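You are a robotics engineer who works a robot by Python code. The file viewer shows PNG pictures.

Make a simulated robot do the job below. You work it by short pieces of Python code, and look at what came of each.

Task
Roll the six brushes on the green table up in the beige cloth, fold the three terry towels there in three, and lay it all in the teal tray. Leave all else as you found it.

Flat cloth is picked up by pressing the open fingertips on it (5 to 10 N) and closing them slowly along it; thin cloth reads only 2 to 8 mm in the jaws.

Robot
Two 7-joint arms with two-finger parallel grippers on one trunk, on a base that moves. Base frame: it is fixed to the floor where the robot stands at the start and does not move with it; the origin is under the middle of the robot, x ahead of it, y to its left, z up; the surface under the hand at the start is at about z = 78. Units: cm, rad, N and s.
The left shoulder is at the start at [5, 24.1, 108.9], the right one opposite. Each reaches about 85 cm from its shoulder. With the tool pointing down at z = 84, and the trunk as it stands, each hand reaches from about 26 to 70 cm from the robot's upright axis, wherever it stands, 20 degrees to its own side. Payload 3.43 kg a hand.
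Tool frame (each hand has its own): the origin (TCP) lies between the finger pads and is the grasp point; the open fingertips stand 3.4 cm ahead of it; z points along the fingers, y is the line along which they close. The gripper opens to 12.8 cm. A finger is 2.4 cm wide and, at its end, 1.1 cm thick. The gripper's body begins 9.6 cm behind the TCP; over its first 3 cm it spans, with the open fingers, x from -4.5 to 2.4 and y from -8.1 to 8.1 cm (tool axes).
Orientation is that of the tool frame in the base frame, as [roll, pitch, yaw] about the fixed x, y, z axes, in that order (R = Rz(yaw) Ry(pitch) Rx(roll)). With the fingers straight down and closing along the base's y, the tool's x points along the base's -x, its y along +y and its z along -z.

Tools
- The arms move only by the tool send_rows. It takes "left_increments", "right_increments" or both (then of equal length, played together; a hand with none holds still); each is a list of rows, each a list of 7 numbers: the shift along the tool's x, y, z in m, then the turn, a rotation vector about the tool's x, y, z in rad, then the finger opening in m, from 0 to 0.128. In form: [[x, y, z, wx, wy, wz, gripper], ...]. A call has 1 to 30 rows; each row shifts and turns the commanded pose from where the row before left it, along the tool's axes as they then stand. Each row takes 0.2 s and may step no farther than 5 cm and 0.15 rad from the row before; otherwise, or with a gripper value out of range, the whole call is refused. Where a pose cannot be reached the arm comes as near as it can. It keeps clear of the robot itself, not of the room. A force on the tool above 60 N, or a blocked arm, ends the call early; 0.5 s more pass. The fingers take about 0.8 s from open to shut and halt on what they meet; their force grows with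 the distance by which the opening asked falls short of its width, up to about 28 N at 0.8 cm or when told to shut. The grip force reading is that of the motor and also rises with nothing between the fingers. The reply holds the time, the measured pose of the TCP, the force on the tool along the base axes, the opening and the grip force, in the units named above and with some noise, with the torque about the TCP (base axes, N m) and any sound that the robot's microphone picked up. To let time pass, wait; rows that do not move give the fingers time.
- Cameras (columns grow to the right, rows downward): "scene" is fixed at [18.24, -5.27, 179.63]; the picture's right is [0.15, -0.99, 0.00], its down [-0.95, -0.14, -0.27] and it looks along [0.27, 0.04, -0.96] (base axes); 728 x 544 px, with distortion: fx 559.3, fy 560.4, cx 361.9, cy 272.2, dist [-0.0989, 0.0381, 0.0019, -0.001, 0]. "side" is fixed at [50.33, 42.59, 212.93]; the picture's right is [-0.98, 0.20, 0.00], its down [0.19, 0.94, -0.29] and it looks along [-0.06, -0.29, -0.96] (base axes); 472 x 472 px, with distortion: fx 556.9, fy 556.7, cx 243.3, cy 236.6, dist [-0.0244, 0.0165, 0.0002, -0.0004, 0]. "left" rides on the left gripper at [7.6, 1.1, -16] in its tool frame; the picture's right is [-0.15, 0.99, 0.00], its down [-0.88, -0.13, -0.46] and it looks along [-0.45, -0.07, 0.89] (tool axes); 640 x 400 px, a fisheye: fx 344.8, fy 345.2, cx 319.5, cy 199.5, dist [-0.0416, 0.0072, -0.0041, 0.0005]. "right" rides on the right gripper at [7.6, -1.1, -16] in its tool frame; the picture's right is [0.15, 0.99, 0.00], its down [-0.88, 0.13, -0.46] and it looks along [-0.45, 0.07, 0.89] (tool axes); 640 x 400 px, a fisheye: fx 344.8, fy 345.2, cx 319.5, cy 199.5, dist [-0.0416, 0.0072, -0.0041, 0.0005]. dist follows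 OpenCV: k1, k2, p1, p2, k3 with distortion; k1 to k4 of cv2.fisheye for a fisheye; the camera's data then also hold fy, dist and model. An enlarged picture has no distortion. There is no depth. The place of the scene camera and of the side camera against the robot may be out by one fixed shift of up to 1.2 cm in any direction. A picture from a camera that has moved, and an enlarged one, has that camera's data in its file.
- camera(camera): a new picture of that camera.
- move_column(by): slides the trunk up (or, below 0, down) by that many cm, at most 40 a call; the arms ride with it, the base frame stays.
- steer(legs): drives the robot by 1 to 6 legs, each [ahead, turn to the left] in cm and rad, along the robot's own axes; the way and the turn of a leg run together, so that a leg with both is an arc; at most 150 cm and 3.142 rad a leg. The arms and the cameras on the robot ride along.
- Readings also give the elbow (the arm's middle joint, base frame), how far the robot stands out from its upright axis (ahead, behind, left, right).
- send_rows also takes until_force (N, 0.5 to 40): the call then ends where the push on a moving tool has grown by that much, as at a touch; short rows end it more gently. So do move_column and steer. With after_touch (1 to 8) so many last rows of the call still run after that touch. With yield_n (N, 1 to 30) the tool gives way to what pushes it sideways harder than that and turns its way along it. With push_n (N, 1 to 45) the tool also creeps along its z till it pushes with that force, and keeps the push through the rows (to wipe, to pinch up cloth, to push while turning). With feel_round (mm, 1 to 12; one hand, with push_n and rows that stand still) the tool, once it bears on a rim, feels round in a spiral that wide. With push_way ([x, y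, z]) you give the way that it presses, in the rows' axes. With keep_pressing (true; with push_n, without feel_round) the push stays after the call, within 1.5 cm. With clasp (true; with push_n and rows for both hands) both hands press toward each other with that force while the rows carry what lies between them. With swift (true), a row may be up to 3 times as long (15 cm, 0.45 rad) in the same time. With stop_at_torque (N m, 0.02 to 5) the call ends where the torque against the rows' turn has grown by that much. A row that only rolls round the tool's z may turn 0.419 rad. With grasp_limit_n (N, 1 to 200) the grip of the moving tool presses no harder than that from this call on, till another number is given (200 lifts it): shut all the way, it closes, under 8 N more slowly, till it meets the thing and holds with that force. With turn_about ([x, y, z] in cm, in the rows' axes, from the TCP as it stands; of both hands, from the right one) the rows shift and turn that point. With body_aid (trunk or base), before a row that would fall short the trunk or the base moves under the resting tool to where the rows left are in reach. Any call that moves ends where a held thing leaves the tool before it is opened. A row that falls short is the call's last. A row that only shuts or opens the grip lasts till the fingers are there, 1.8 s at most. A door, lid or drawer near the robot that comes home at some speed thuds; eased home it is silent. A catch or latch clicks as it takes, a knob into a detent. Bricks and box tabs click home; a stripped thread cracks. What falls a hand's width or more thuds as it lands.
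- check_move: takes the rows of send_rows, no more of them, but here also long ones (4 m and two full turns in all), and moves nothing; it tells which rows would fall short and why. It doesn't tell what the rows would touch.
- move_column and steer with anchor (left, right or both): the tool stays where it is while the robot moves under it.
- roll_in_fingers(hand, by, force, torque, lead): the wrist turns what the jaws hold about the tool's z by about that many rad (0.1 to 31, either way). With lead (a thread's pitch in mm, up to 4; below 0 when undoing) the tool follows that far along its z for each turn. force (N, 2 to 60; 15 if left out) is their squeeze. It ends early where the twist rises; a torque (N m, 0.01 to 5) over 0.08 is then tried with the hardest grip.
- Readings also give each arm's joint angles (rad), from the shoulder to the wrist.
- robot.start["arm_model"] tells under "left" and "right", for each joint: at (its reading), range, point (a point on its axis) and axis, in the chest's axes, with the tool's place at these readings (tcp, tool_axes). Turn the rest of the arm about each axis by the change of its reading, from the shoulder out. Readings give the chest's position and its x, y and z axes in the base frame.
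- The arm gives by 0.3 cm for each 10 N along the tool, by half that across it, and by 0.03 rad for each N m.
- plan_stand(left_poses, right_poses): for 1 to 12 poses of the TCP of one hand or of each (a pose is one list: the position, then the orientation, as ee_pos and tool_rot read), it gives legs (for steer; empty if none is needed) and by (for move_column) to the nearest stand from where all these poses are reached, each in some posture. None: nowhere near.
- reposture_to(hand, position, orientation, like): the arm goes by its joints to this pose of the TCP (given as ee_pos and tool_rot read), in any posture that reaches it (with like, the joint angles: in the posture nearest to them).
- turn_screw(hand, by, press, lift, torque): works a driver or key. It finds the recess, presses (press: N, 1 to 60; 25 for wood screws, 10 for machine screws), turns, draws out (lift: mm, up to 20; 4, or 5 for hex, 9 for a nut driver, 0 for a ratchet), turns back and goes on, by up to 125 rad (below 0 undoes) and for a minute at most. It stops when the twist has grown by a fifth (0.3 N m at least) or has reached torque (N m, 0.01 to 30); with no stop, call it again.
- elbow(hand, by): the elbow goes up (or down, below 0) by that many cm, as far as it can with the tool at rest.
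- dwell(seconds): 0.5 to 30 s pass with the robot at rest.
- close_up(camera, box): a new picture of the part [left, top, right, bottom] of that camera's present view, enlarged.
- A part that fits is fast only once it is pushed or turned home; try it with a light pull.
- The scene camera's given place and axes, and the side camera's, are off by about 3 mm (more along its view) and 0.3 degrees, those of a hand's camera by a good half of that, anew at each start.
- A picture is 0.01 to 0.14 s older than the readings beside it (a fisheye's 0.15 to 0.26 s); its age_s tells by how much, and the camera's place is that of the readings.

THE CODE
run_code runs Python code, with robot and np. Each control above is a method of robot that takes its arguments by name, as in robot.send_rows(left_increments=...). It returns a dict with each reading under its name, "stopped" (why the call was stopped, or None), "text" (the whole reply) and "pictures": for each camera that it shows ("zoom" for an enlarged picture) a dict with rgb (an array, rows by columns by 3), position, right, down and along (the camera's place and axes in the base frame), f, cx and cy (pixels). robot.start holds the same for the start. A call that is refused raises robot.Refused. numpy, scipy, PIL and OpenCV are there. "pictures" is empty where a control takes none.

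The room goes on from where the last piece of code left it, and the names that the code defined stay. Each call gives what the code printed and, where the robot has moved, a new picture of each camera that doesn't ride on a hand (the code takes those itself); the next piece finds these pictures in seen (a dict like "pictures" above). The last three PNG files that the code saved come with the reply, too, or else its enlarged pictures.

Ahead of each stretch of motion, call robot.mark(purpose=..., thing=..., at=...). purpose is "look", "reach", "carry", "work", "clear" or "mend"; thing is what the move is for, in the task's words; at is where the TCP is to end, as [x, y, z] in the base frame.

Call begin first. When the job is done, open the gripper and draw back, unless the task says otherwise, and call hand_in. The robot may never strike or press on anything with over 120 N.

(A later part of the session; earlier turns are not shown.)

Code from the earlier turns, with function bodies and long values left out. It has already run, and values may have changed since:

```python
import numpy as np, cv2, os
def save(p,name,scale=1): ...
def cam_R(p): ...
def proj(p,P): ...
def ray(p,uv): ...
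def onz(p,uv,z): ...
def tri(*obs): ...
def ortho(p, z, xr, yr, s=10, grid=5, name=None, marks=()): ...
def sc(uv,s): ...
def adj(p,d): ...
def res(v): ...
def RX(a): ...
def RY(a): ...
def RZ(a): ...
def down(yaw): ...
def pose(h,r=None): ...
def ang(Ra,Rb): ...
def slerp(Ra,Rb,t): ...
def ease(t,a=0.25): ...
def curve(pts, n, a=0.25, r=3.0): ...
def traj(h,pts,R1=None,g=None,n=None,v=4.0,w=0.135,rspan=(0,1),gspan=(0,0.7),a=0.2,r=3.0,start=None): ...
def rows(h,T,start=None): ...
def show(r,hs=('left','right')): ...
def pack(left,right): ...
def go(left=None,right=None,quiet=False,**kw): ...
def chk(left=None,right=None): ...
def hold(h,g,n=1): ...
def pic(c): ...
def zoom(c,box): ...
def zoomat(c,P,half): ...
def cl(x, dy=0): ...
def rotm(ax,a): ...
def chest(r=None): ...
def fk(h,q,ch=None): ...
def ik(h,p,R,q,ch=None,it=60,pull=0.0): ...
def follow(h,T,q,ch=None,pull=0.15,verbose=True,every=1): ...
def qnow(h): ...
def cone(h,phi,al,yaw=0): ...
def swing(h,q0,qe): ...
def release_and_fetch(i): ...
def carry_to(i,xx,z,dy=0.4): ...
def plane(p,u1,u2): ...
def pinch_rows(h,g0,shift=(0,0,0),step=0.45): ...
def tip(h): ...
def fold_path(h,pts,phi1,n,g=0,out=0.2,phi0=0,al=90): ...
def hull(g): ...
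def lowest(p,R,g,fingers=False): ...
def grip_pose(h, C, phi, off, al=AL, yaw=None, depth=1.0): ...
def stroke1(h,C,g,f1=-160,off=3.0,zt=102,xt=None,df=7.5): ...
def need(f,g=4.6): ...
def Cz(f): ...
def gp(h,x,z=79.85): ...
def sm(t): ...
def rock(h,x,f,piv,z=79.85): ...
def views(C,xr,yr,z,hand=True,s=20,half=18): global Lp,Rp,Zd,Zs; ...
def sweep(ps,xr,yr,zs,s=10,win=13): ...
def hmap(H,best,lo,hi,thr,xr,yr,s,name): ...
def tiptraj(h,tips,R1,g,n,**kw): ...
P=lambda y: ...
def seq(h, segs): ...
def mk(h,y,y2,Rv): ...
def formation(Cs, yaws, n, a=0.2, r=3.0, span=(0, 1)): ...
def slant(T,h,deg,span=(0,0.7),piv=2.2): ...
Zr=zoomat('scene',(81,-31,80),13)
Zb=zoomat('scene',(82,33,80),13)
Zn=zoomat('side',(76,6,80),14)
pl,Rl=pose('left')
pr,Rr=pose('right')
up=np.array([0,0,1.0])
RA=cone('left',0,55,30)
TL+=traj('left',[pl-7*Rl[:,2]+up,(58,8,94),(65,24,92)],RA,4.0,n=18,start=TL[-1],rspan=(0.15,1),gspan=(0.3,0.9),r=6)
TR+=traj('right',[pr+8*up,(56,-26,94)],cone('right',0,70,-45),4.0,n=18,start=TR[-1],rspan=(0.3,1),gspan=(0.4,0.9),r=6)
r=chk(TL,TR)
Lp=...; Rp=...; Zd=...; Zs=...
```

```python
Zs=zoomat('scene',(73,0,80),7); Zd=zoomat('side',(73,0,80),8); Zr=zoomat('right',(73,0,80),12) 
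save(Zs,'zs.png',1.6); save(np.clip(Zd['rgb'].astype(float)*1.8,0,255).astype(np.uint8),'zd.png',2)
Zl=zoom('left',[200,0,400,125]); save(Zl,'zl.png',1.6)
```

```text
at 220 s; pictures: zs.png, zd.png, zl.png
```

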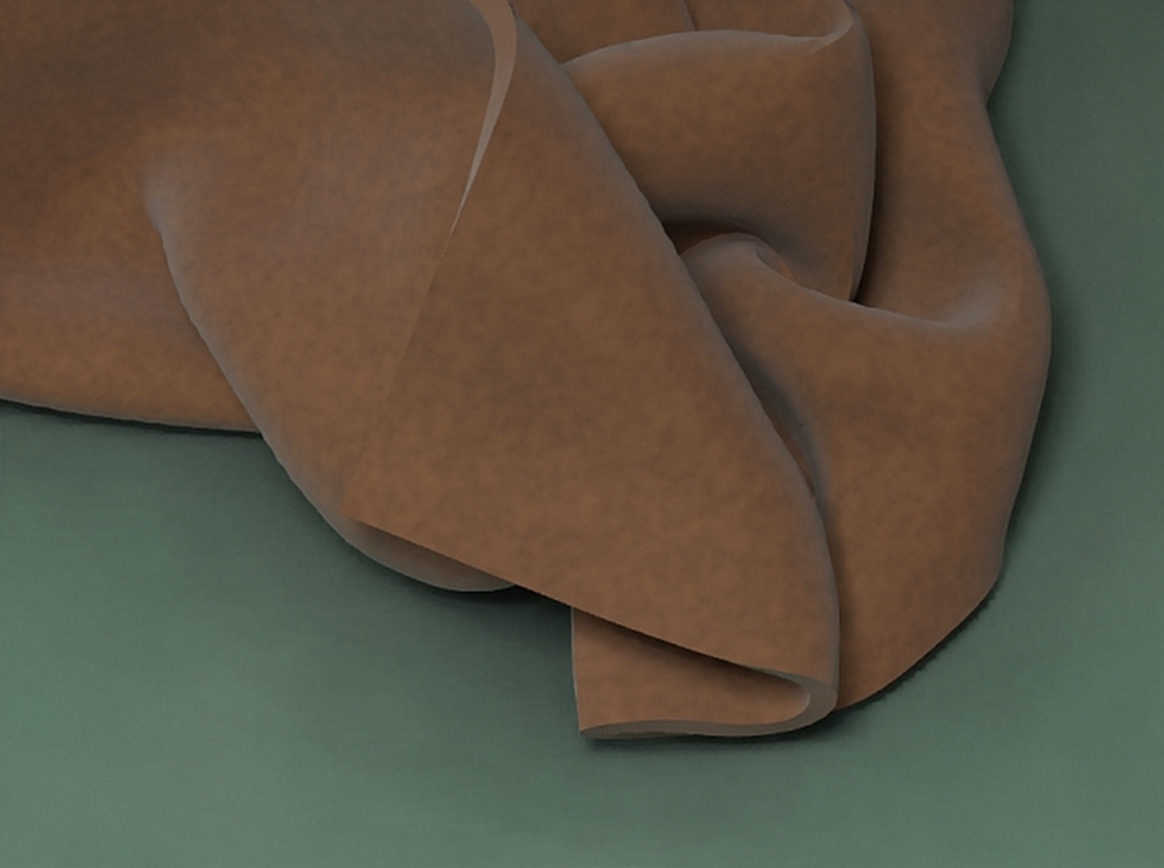

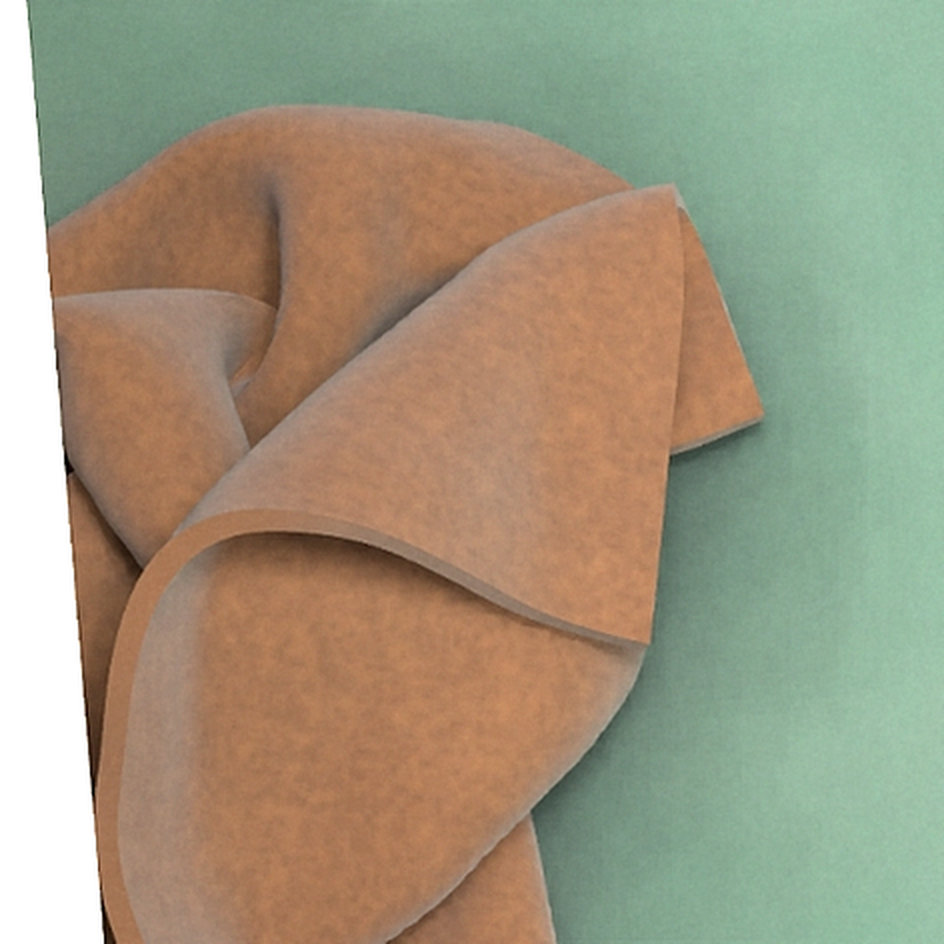

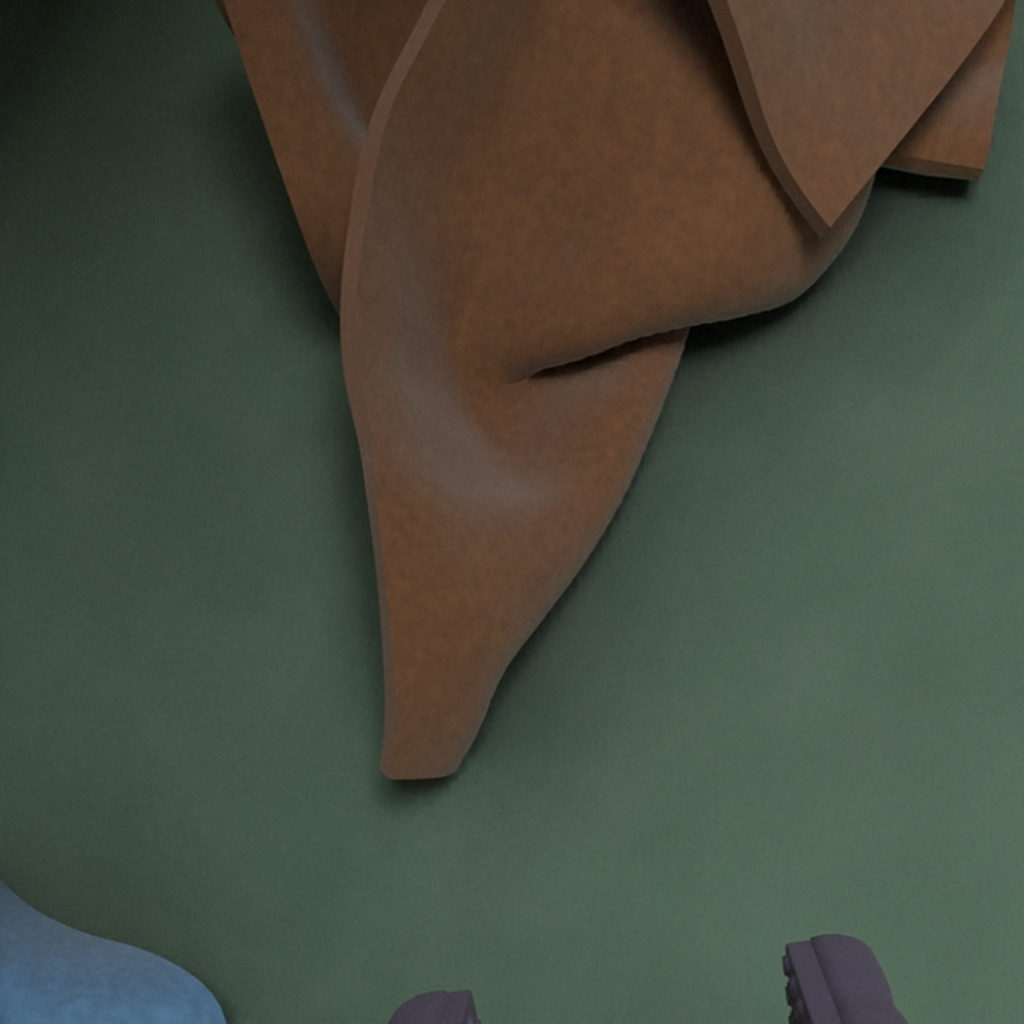

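```python
print(Zs['rgb'].shape,Zd['rgb'].shape,Zl['rgb'].shape)
B=tri((Zs,sc((338,512),1.6)),(Zd,sc((650,642),2)),(Zl,sc((828,226),1.6))); print('B',B)
Cc=tri((Zs,sc((582,728),1.6)),(Zd,sc((764,416),2)),(Zl,sc((986,168),1.6))); print('C',Cc)
F=tri((Zs,sc((835,688),1.6)),(Zd,sc((676,186),2))); print('F',F)
Zs2=zoomat('scene',(77,5,80),15); Zd2=zoomat('side',(76,6,80),14)
A=tri((Zs2,sc((213,446),1.6)),(Zd2,sc((565,860),2)),(Zl,sc((385,772),1.6))); print('A',A)
E=tri((Zs2,sc((672,352),1.6)),(Zd2,sc((385,303),2))); print('E',E)
```

```text
(543, 728, 3) (472, 472, 3) (640, 640, 3)
B (array([70.34,  3.65, 81.63]), array([0.05, 0.2 , 0.17]))
C (array([68.25, -0.55, 79.44]), array([0.09, 0.25, 0.22]))
F (array([69.29, -4.54, 79.86]), array([0.06, 0.06]))
A (array([74.77, 17.41, 80.34]), array([0.04, 0.24, 0.28]))
E (array([76.81,  2.12, 86.25]), array([0.13, 0.13]))
at 220 s; pictures: 378_zoom.png, 379_zoom.png
```

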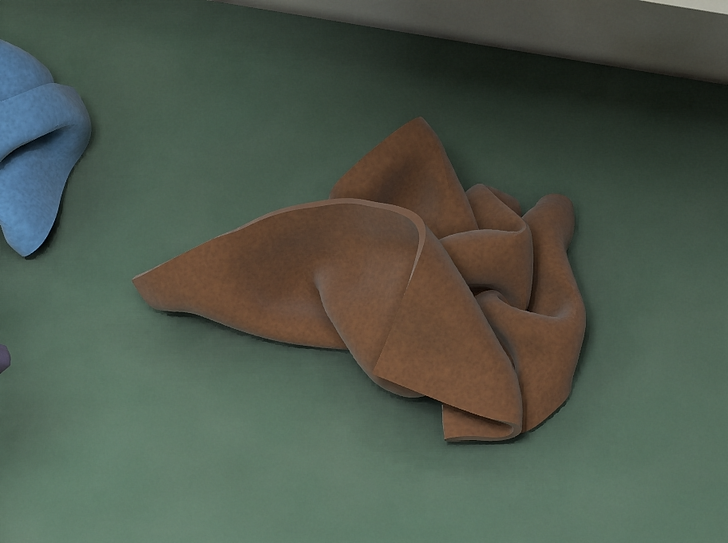

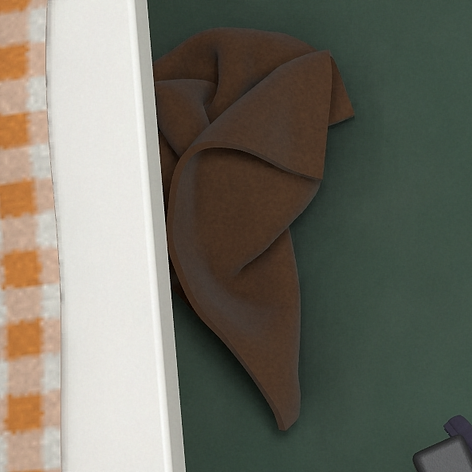

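```python
def bright(p,k=1.5): return np.clip(p['rgb'].astype(float)*k,0,255).astype(np.uint8)
a=zoomat('scene',(74.5,15.5,80),6); b=zoomat('side',(74.5,15.5,80),6); c=zoomat('left',(74.5,16,80),4)
d=zoomat('left',(69,0,80),5)
rs=lambda im: cv2.resize(im,(int(im.shape[1]*600/im.shape[0]),600),interpolation=cv2.INTER_CUBIC)
save(np.hstack([rs(bright(a,1.3)),rs(bright(b,1.5))]),'z1.png',1); save(np.hstack([rs(bright(c)),rs(bright(d))]),'z2.png',1)
e=zoomat('left',(82,31,80),13); save(bright(e,1.2),'z3.png',1.6)
```

```text
at 220 s; pictures: z1.png, z2.png, z3.png
```

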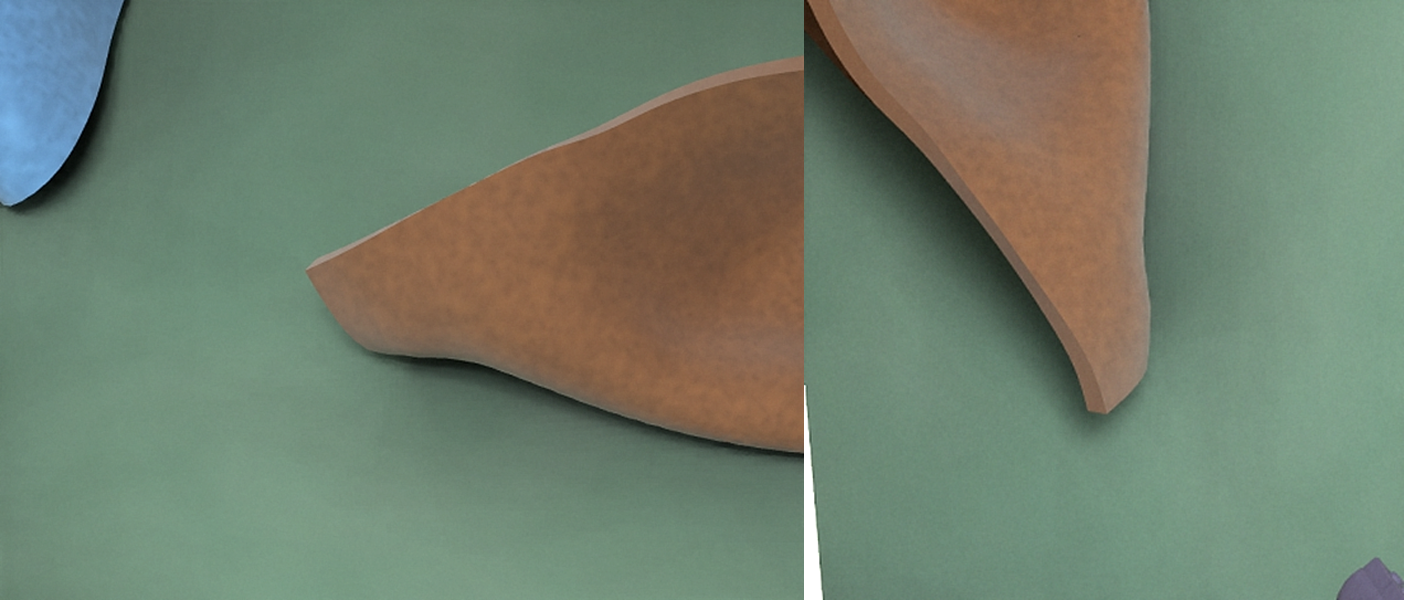

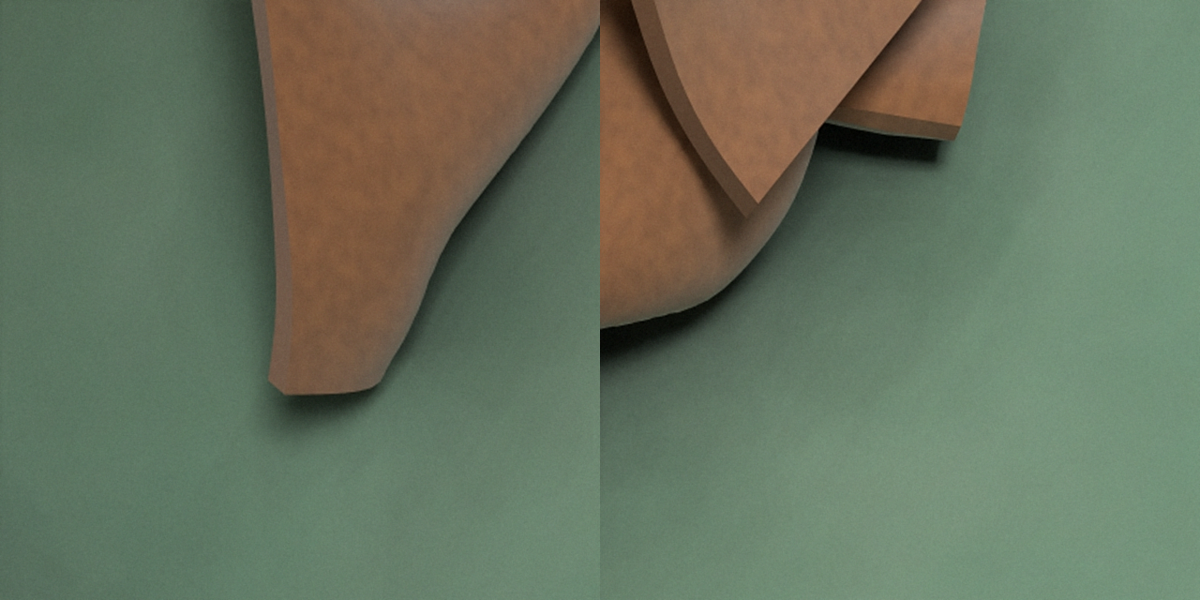

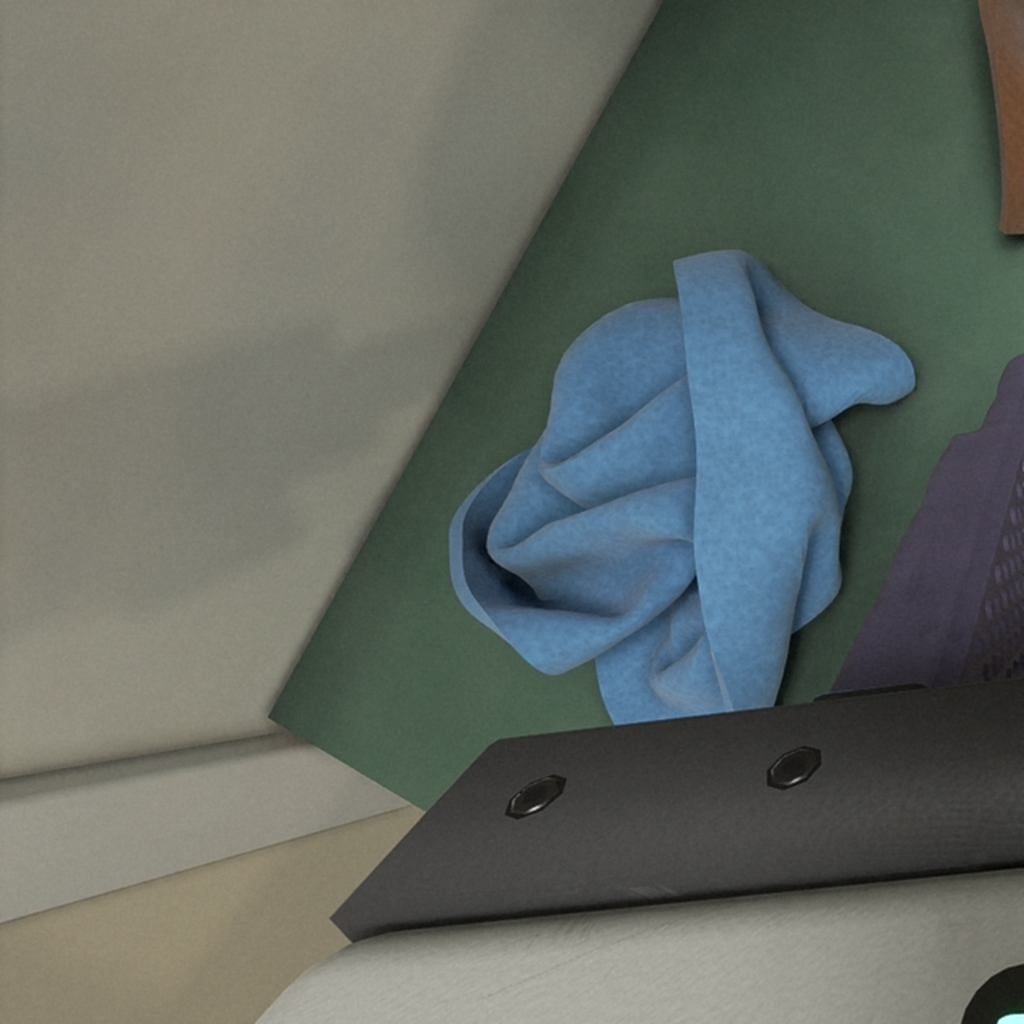

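```python
def poly(pts,n=200):
    pts=np.array(pts,float); s=np.r_[0,np.cumsum(np.linalg.norm(np.diff(pts,axis=0),axis=1))]
    t=np.linspace(0,s[-1],n); return np.stack([np.interp(t,s,pts[:,0]),np.interp(t,s,pts[:,1])],1)
def match(p1,uv1,p2,line2):
    best=None
    for uv in poly(line2):
        X,e=tri((p1,uv1),(p2,uv))
        r1=ray(p1,uv1); r2=ray(p2,uv); nn=np.cross(r1,r2); dd=abs((np.array(p2['position'])-p1['position'])@nn)/np.linalg.norm(nn)
        if best is None or dd<best[0]: best=(dd,X)
    return best[1],round(best[0],2)
sa=600/a['rgb'].shape[0]; sb=600/b['rgb'].shape[0]; scc=600/c['rgb'].shape[0]
lb=[sc((u-804,v),sb) for u,v in [(1107,412),(1088,355),(1040,272),(985,203),(935,140),(880,85),(830,15)]]
lc=[sc(uv,scc) for uv in [(287,393),(291,330),(288,220),(280,110),(268,0)]]
for uv in [(307,270),(360,243),(420,212),(550,150),(690,88)]:
    print(uv,match(a,sc(uv,sa),b,lb),match(a,sc(uv,sa),c,lc))
print('under-curl',tri((a,sc((372,350),sa)),(b,sc((1146-804,375),sb)),(c,sc((380,382),scc))))
print(pose('left')[1].round(2))
```

```text
(307, 270) (array([74.78, 17.49, 80.22]), np.float64(0.01)) (array([74.11, 17.21, 81.4 ]), np.float64(0.0))
(360, 243) (array([74.91, 16.33, 81.29]), np.float64(0.01)) (array([74.38, 16.12, 82.2 ]), np.float64(0.0))
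(420, 212) (array([75.3 , 15.12, 82.07]), np.float64(0.01)) (array([74.81, 14.94, 82.89]), np.float64(0.0))
(550, 150) (array([76.59, 12.72, 82.76]), np.float64(0.0)) (array([76.38, 12.76, 82.57]), np.float64(0.58))
(690, 88) (array([78.12, 10.2 , 83.11]), np.float64(0.02)) (array([78.93, 10.87, 79.53]), np.float64(2.44))
under-curl (array([74.08, 16.34, 78.5 ]), array([0.11, 0.4 , 0.39]))
[[ 0.4  -0.87  0.29]
 [-0.71 -0.5  -0.5 ]
 [ 0.58 -0.   -0.82]]
at 220 s; pictures: none, as the robot has not moved
```

```python
RA=cone('left',0,50,20); tA=np.array([74.55,15.2,79.8]); zA=RA[:,2]
robot.mark(purpose='reach',thing='brown towel (corner)',at=list(np.round(tA-3.4*zA,1)))
TL=seq('left',[dict(tips=[tA-7*zA,tA],R=RA,g=4.0,n=10,rspan=(0,0.6),r=4)])
follow('left',TL,qnow('left'),every=3)
r=chk(TL)
if r['text'].startswith('every'):
    go(TL)
    Lp=pic('left'); save(Lp,'h.png',1.5); save(zoomat('scene',(75,15,80),9),'zs.png',1.3)
```

```text
0 [65.6 23.9 91.6] [ 1.31  0.98 -1.15  1.55  1.74 -1.23  2.58] err 0.00 0.000 margin 0.42 elb [ 32.  49. 105.] wr [ 59.  36. 111.]
3 [69.9 22.3 89.1] [ 1.29  0.82 -1.15  1.27  1.79 -1.23  2.34] err 0.00 0.000 margin 0.67 elb [ 36.  45. 104.] wr [ 64.  36. 108.]
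6 [73.  19.5 85.3] [ 1.22  0.64 -1.07  1.03  1.75 -1.24  2.16] err 0.00 0.000 margin 0.76 elb [ 39.  41. 101.] wr [ 68.  34. 103.]
9 [73.8 17.3 82.4] [ 1.16  0.55 -1.02  0.97  1.67 -1.22  2.14] err 0.00 0.000 margin 0.79 elb [ 39.  39. 100.] wr [ 69.  32. 100.]
every row is in reach
t 222.2 stopped None
  left [73.74, 17.2, 82.43] [3.136, -0.7, -1.218] F [-1.8, 1.3, 2.4] w 4.13 gf 0.0 q [1.21, 0.569, -1.124, 0.967, 1.763, -1.178, 2.135] elb [39.6, 39.3, 100.6]
  NOTE ["left joints allow a turn about the tool's z of: [5.061, -0.873]"]
at 222 s; pictures: scene, side, h.png, zs.png
```

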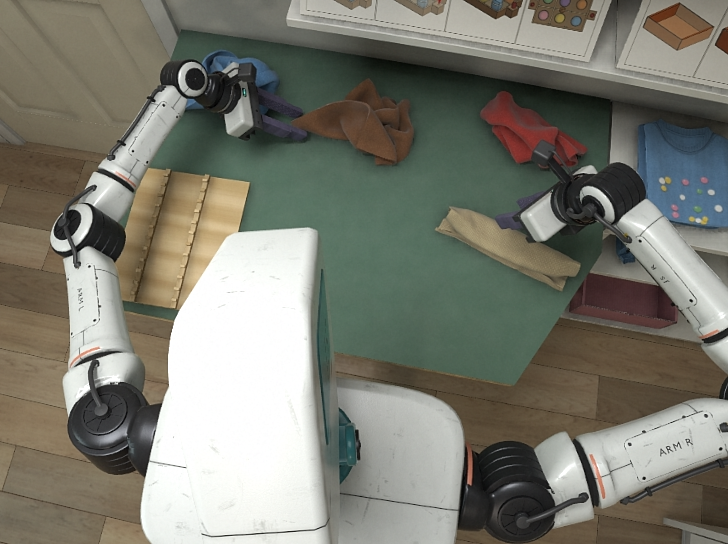

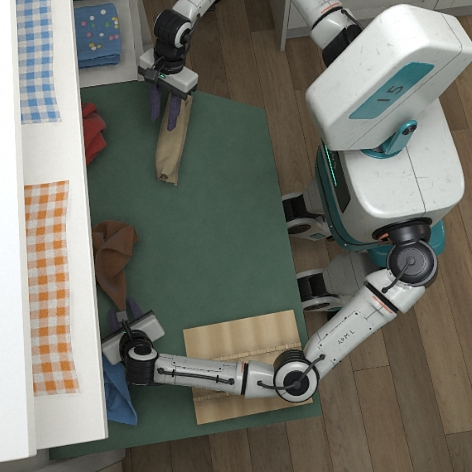

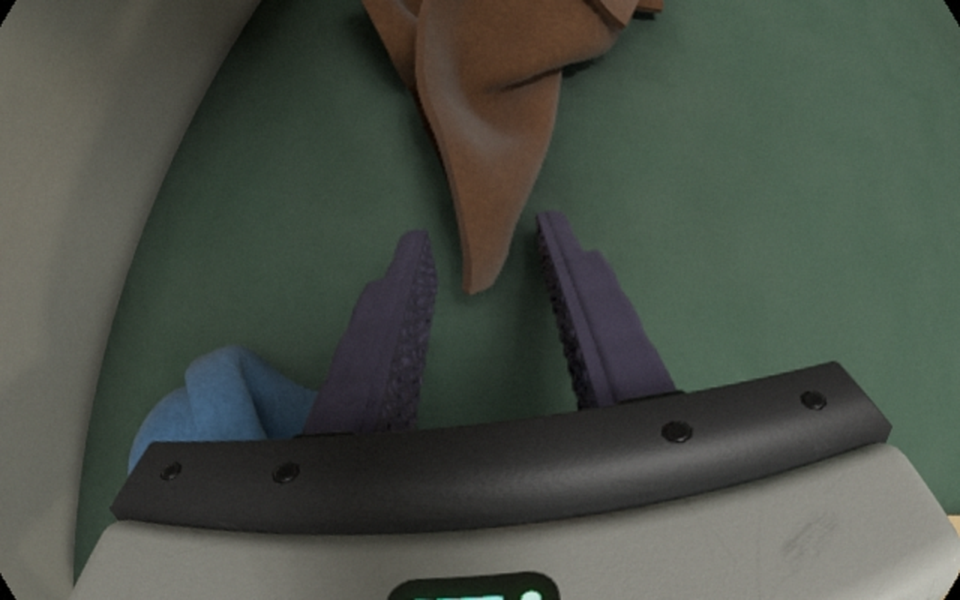

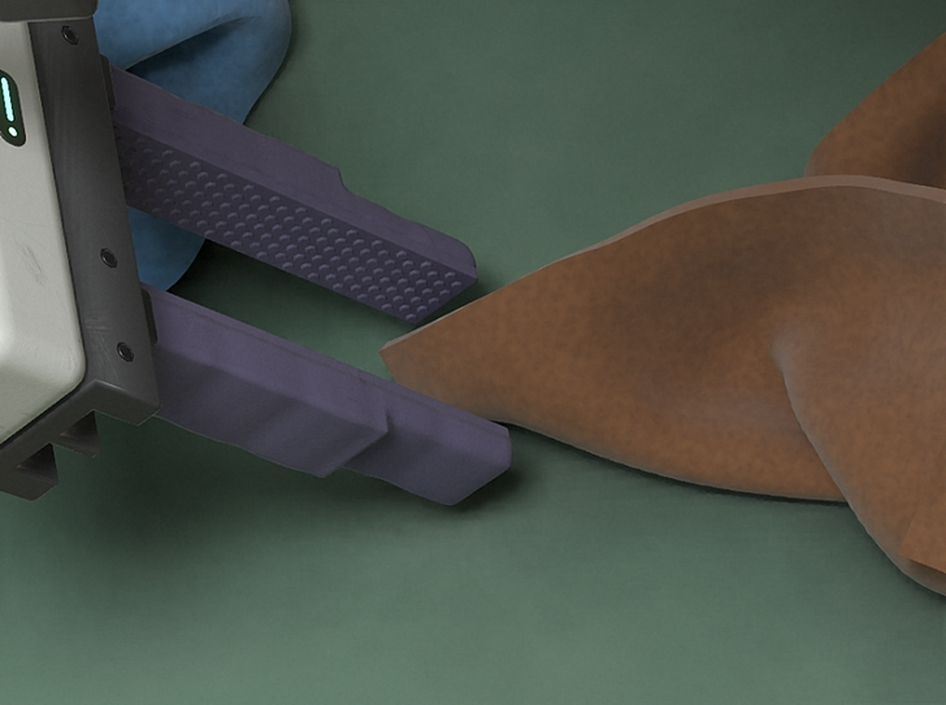

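```python
go(hold('left',2.4)+hold('left',1.2)+hold('left',0,3))
RL1=cone('left',0,65,0); RR1=cone('right',0,5,-20)
TL=seq('left',[dict(tips=[(71,16,87),(56,10,106),(48,4,121)],R=RL1,g=0,n=22,rspan=(0.1,0.9),r=8)])
TR=seq('right',[dict(tips=[(50,-22,94),(44,-19,96)],R=RR1,g=6,n=22,rspan=(0.0,0.9),r=5)])
follow('left',TL,qnow('left'),every=4); follow('right',TR,qnow('right'),every=4)
r=chk(TL,TR)
```

```text
t 233.5 stopped None
  left [73.74, 17.2, 82.43] [3.136, -0.7, -1.218] F [-1.8, 1.3, 2.4] w 0.38 gf 4.8 q [1.21, 0.571, -1.124, 0.969, 1.763, -1.178, 2.135] elb [39.6, 39.3, 100.6]
  NOTE ["left joints allow a turn about the tool's z of: [5.061, -0.873]"]
0 [73.6 17.2 82.7] [ 1.19  0.57 -1.09  0.98  1.73 -1.2   2.15] err 0.00 0.000 margin 0.81 elb [ 39.  39. 100.] wr [ 68.  32. 101.]
4 [70.  17.5 89.6] [ 1.25  0.69 -1.04  1.24  1.72 -1.3   2.32] err 0.00 0.000 margin 0.68 elb [ 38.  43. 102.] wr [ 65.  32. 108.]
8 [63.5 15.1 98.8] [ 1.51  0.79 -1.2   1.5   1.86 -1.4   2.51] err 0.00 0.000 margin 0.49 elb [ 37.  45. 109.] wr [ 60.  28. 118.]
12 [ 56.9  12.  107.8] [ 1.9   0.77 -1.43  1.6   2.09 -1.47  2.62] err 0.00 0.000 margin 0.38 elb [ 36.  44. 117.] wr [ 55.  24. 128.]
16 [ 51.5   8.2 117.3] [ 2.19  0.61 -1.51  1.49  2.31 -1.61  2.66] err 0.00 0.000 margin 0.34 elb [ 35.  40. 125.] wr [ 51.  19. 139.]
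20 [ 48.1   5.5 123.8] [ 2.33  0.48 -1.48  1.34  2.4  -1.71  2.71] err 0.00 0.000 margin 0.29 elb [ 34.  37. 129.] wr [ 48.  16. 145.]
21 [ 48.    5.4 124.1] [ 2.33  0.48 -1.48  1.34  2.41 -1.72  2.71] err 0.00 0.000 margin 0.29 elb [ 34.  37. 129.] wr [ 48.  15. 145.]
0 [ 55.9 -26.1  94.1] [ 1.91  1.16 -1.75  1.95 -1.39  1.28 -0.01] err 0.00 0.000 margin 0.56 elb [ 28. -52. 114.] wr [ 50. -32. 116.]
4 [ 53.7 -25.7  94.7] [ 1.61  1.34 -1.42  2.07 -1.37  1.19 -0.13] err 0.00 0.000 margin 0.45 elb [ 23. -54. 110.] wr [ 46. -36. 115.]
8 [ 50.6 -25.1  95.4] [ 1.35  1.58 -1.28  2.17 -1.11  0.88 -0.5 ] err 0.00 0.000 margin 0.34 elb [ 16. -55. 110.] wr [ 42. -40. 111.]
12 [ 47.7 -24.2  95.7] [ 1.17  1.74 -1.34  2.2  -0.55  0.67 -1.21] err 0.00 0.000 margin 0.31 elb [ 11. -55. 111.] wr [ 38. -43. 106.]
16 [ 44.8 -23.2  95.9] [ 1.1   1.76 -1.52  2.17  0.01  0.76 -1.95] err 0.00 0.000 margin 0.34 elb [ 11. -55. 111.] wr [ 36. -45. 100.]
20 [ 42.9 -22.2  96.3] [ 1.02  1.78 -1.51  2.2   0.13  0.8  -2.13] err 0.00 0.000 margin 0.31 elb [ 10. -55. 112.] wr [ 35. -44.  98.]
21 [ 42.8 -22.2  96.3] [ 1.01  1.78 -1.51  2.21  0.14  0.8  -2.13] err 0.00 0.000 margin 0.31 elb [ 10. -55. 112.] wr [ 35. -44.  98.]
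every row is in reach
at 234 s; pictures: scene, side
```

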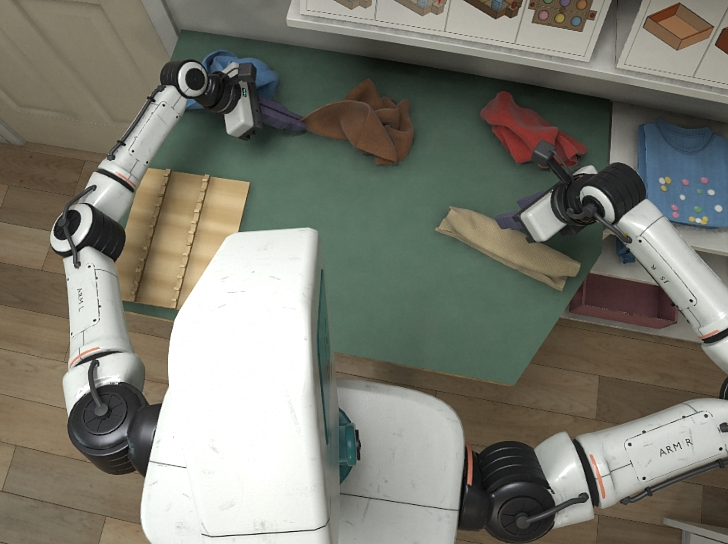

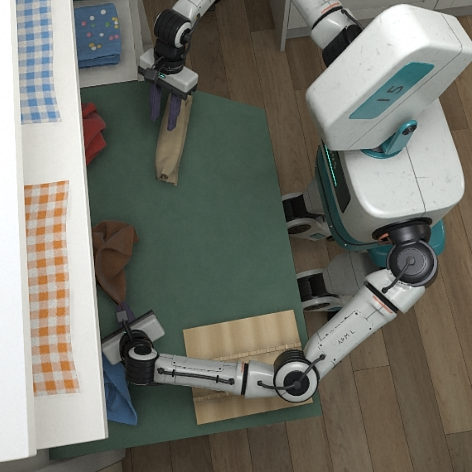

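```python
robot.mark(purpose='work',thing='brown towel (let it hang from a corner)',at=[48,5.4,124])
go(TL,TR)
Rp=pic('right'); Lp=pic('left')
save(np.vstack([Lp['rgb'],Rp['rgb']]),'h.png',1.5); save(zoomat('scene',(48,2,102),22),'zs.png',1.3)
```

```text
t 238.3 stopped None
  left [48.02, 5.4, 123.99] [-3.142, -0.435, -1.569] F [-1.5, 1.3, 0.4] w 0.35 gf 5.0 q [2.251, 0.466, -1.353, 1.332, 2.325, -1.772, 2.763] elb [35.9, 36.3, 127.6]
  right [42.82, -22.06, 96.26] [3.072, -1.482, 1.286] F [0.5, 7.0, -2.3] w 6.09 gf 0.0 q [1.789, 1.84, -2.162, 2.217, -0.141, 0.791, -1.864] elb [7.7, -54.4, 106.7]
  NOTE ["left joints allow a turn about the tool's z of: [5.934, -0.524]", "right joints allow a turn about the tool's z of: [5.236, -1.571]"]
at 240 s; pictures: scene, side, h.png, zs.png
```

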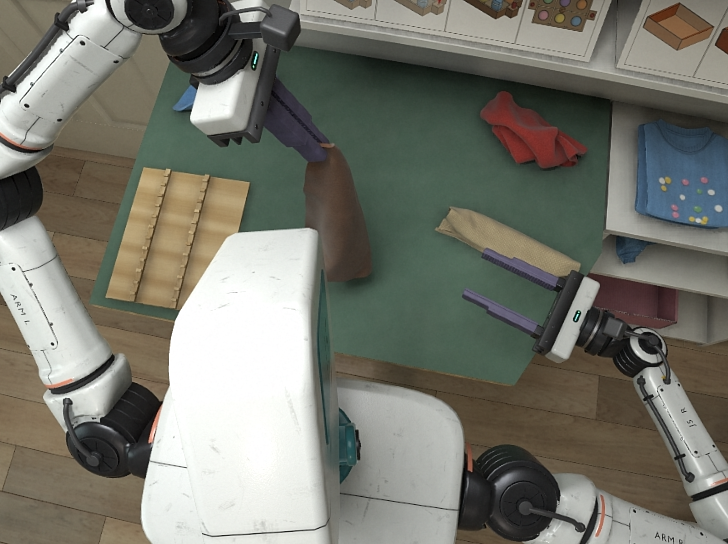

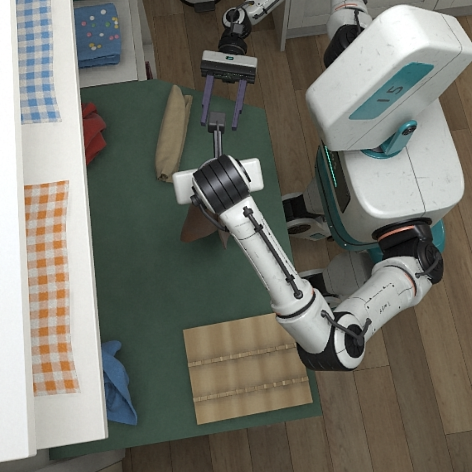

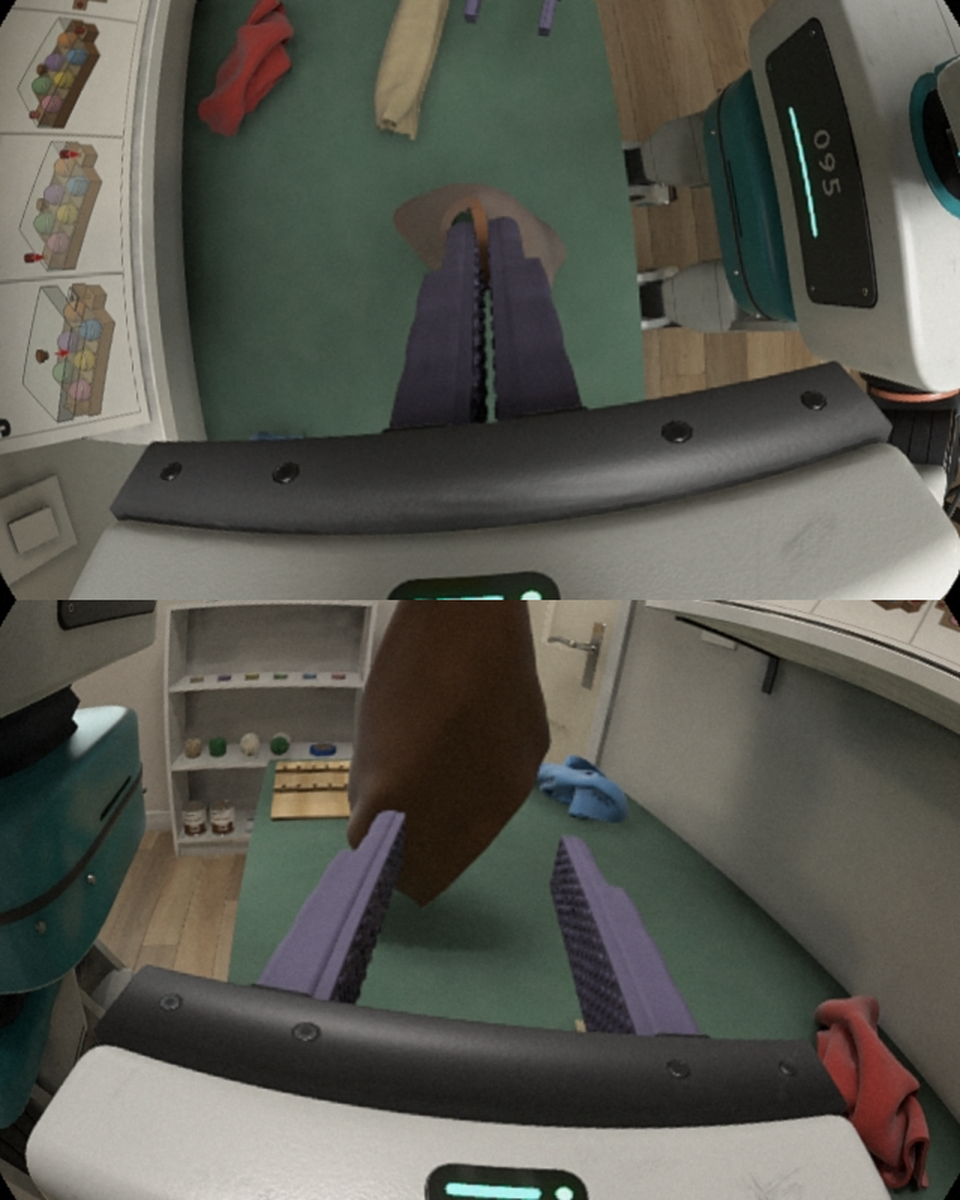

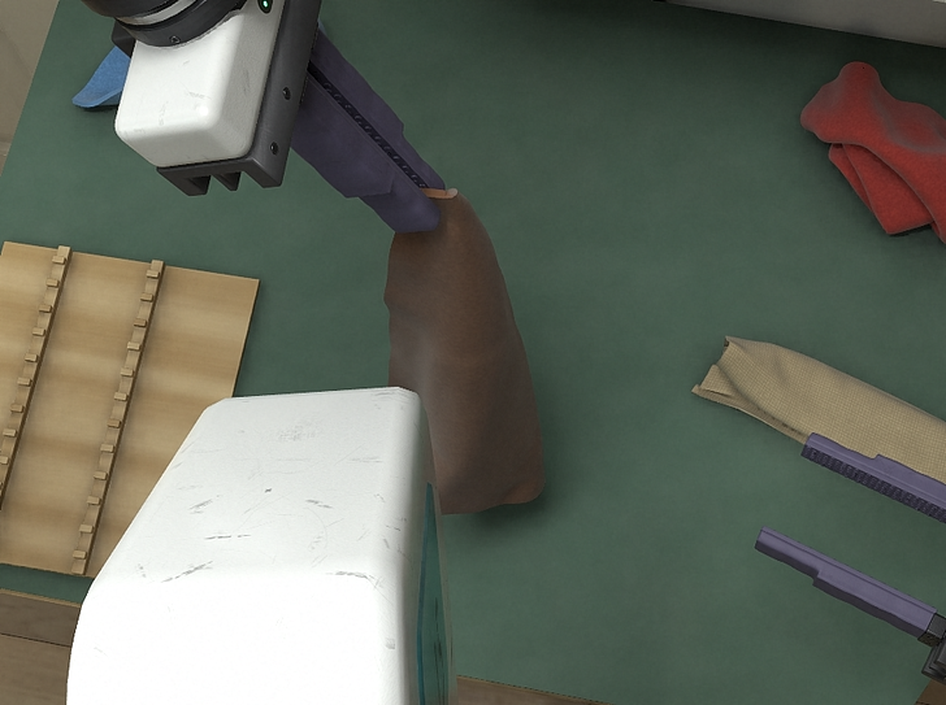

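```python
Zr=zoom('right',[200,0,420,240]); Zd=zoomat('side',(49,6,98),14); Zl=zoom('left',[240,100,420,240]); Zs=zoomat('scene',(48,2,102),16)
save(bright(Zr,2.2),'zr.png',1.4); save(bright(Zd,1.6),'zd.png',2); save(bright(Zl,1.7),'zl.png',1.3)
print(Zr['rgb'].shape,Zl['rgb'].shape)
```

```text
(640, 640, 3) (640, 640, 3)
at 244 s; pictures: zr.png, zd.png, zl.png
```

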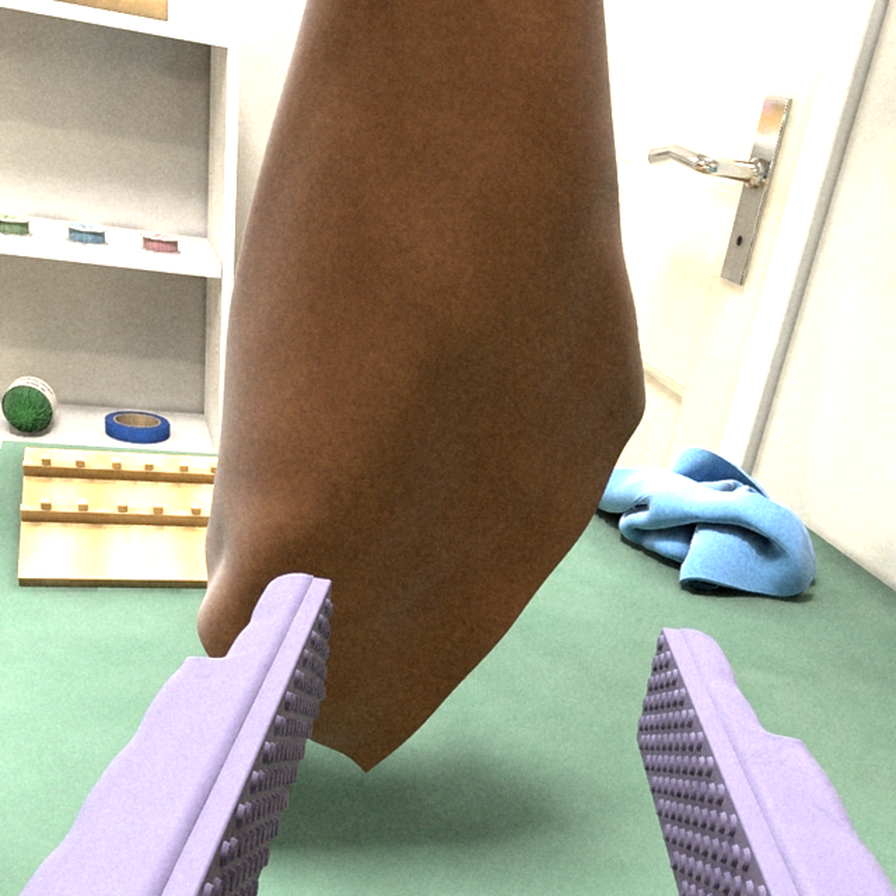

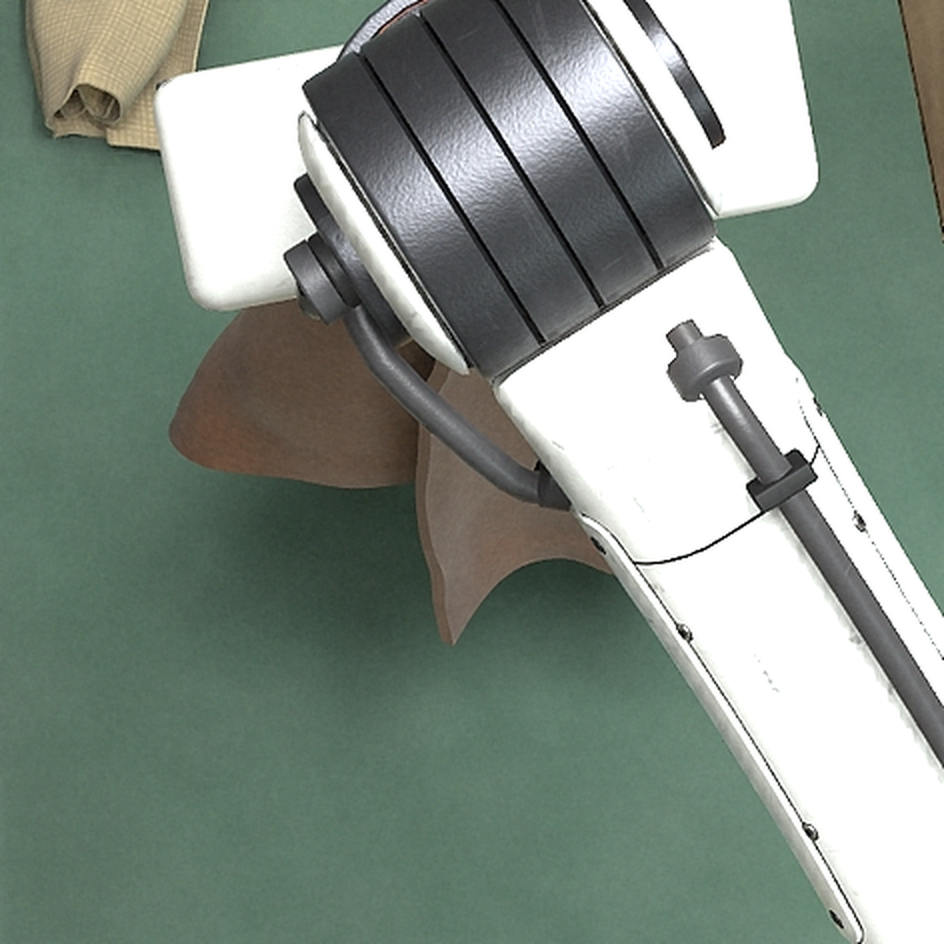

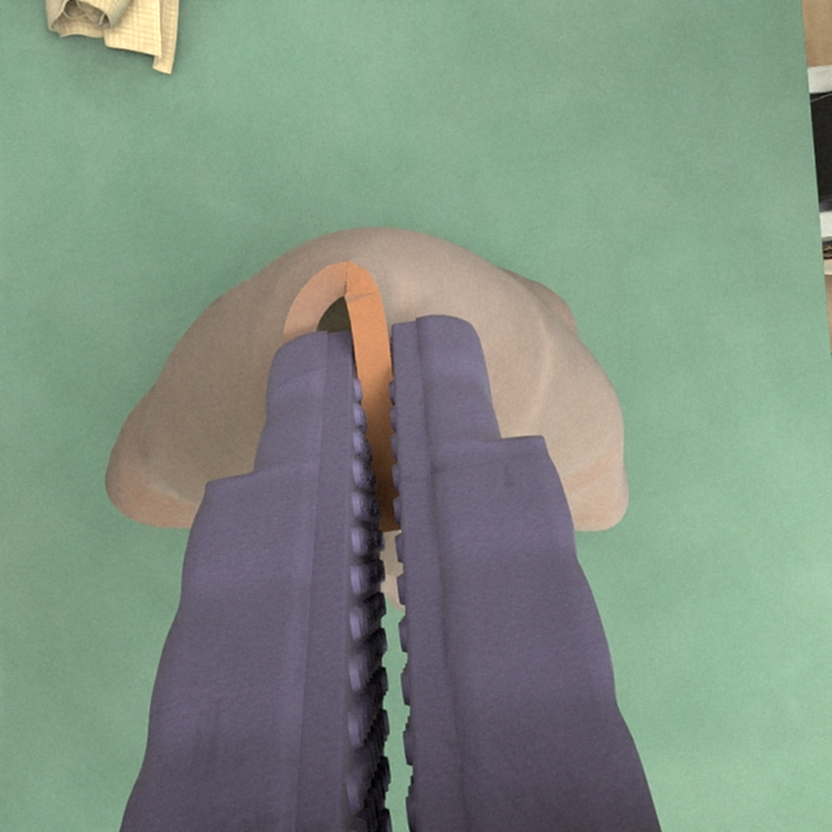

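```python
pl,Rl=pose('left')
robot.mark(purpose='work',thing='brown towel (turn its free corner to the right hand)',at=list(np.round(pl,1)))
u=ease(np.arange(1,15)/14,0.25)
TL=[(pl,Rl@RZ(190*t),0) for t in u]
follow('left',TL,qnow('left'),every=4)
r=chk(TL)
if r['text'].startswith('every'):
    go(TL)
    robot.dwell(seconds=1.0)
    Zr=zoom('right',[200,0,420,240]); Zd=zoomat('side',(48,0,98),14); Zs=zoomat('scene',(48,0,100),16)
    save(bright(Zr,2.0),'zr.png',1.4); save(bright(Zd,1.6),'zd.png',2); save(bright(Zs,1.4),'zs.png',1.5)
```

```text
0 [ 48.    5.4 124. ] [ 2.3   0.47 -1.43  1.33  2.37 -1.74  2.69] err 0.00 0.000 margin 0.27 elb [ 35.  37. 128.] wr [ 48.  15. 145.]
4 [ 48.    5.4 124. ] [ 2.2   0.45 -1.27  1.33  2.27 -1.81  1.77] err 0.00 0.000 margin 0.20 elb [ 37.  36. 127.] wr [ 48.  15. 145.]
8 [ 48.    5.4 124. ] [ 2.17  0.44 -1.22  1.33  2.24 -1.83  0.53] err 0.00 0.000 margin 0.18 elb [ 37.  36. 126.] wr [ 48.  15. 145.]
12 [ 48.    5.4 124. ] [ 2.18  0.45 -1.23  1.33  2.25 -1.82 -0.46] err 0.00 0.000 margin 0.18 elb [ 37.  36. 126.] wr [ 48.  15. 145.]
13 [ 48.    5.4 124. ] [ 2.18  0.45 -1.24  1.33  2.25 -1.82 -0.51] err 0.00 0.000 margin 0.19 elb [ 37.  36. 126.] wr [ 48.  15. 145.]
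every row is in reach
t 247.8 stopped None
  left [48.03, 5.39, 124.01] [3.056, 0.428, 1.379] F [-1.3, 0.8, 1.1] w 0.35 gf 5.3 q [2.112, 0.422, -1.117, 1.337, 2.173, -1.876, -0.463] elb [38.4, 35.2, 125.0]
  NOTE ["left joints allow a turn about the tool's z of: [2.618, -3.84]"]
at 250 s; pictures: scene, side, zr.png, zd.png, zs.png
```

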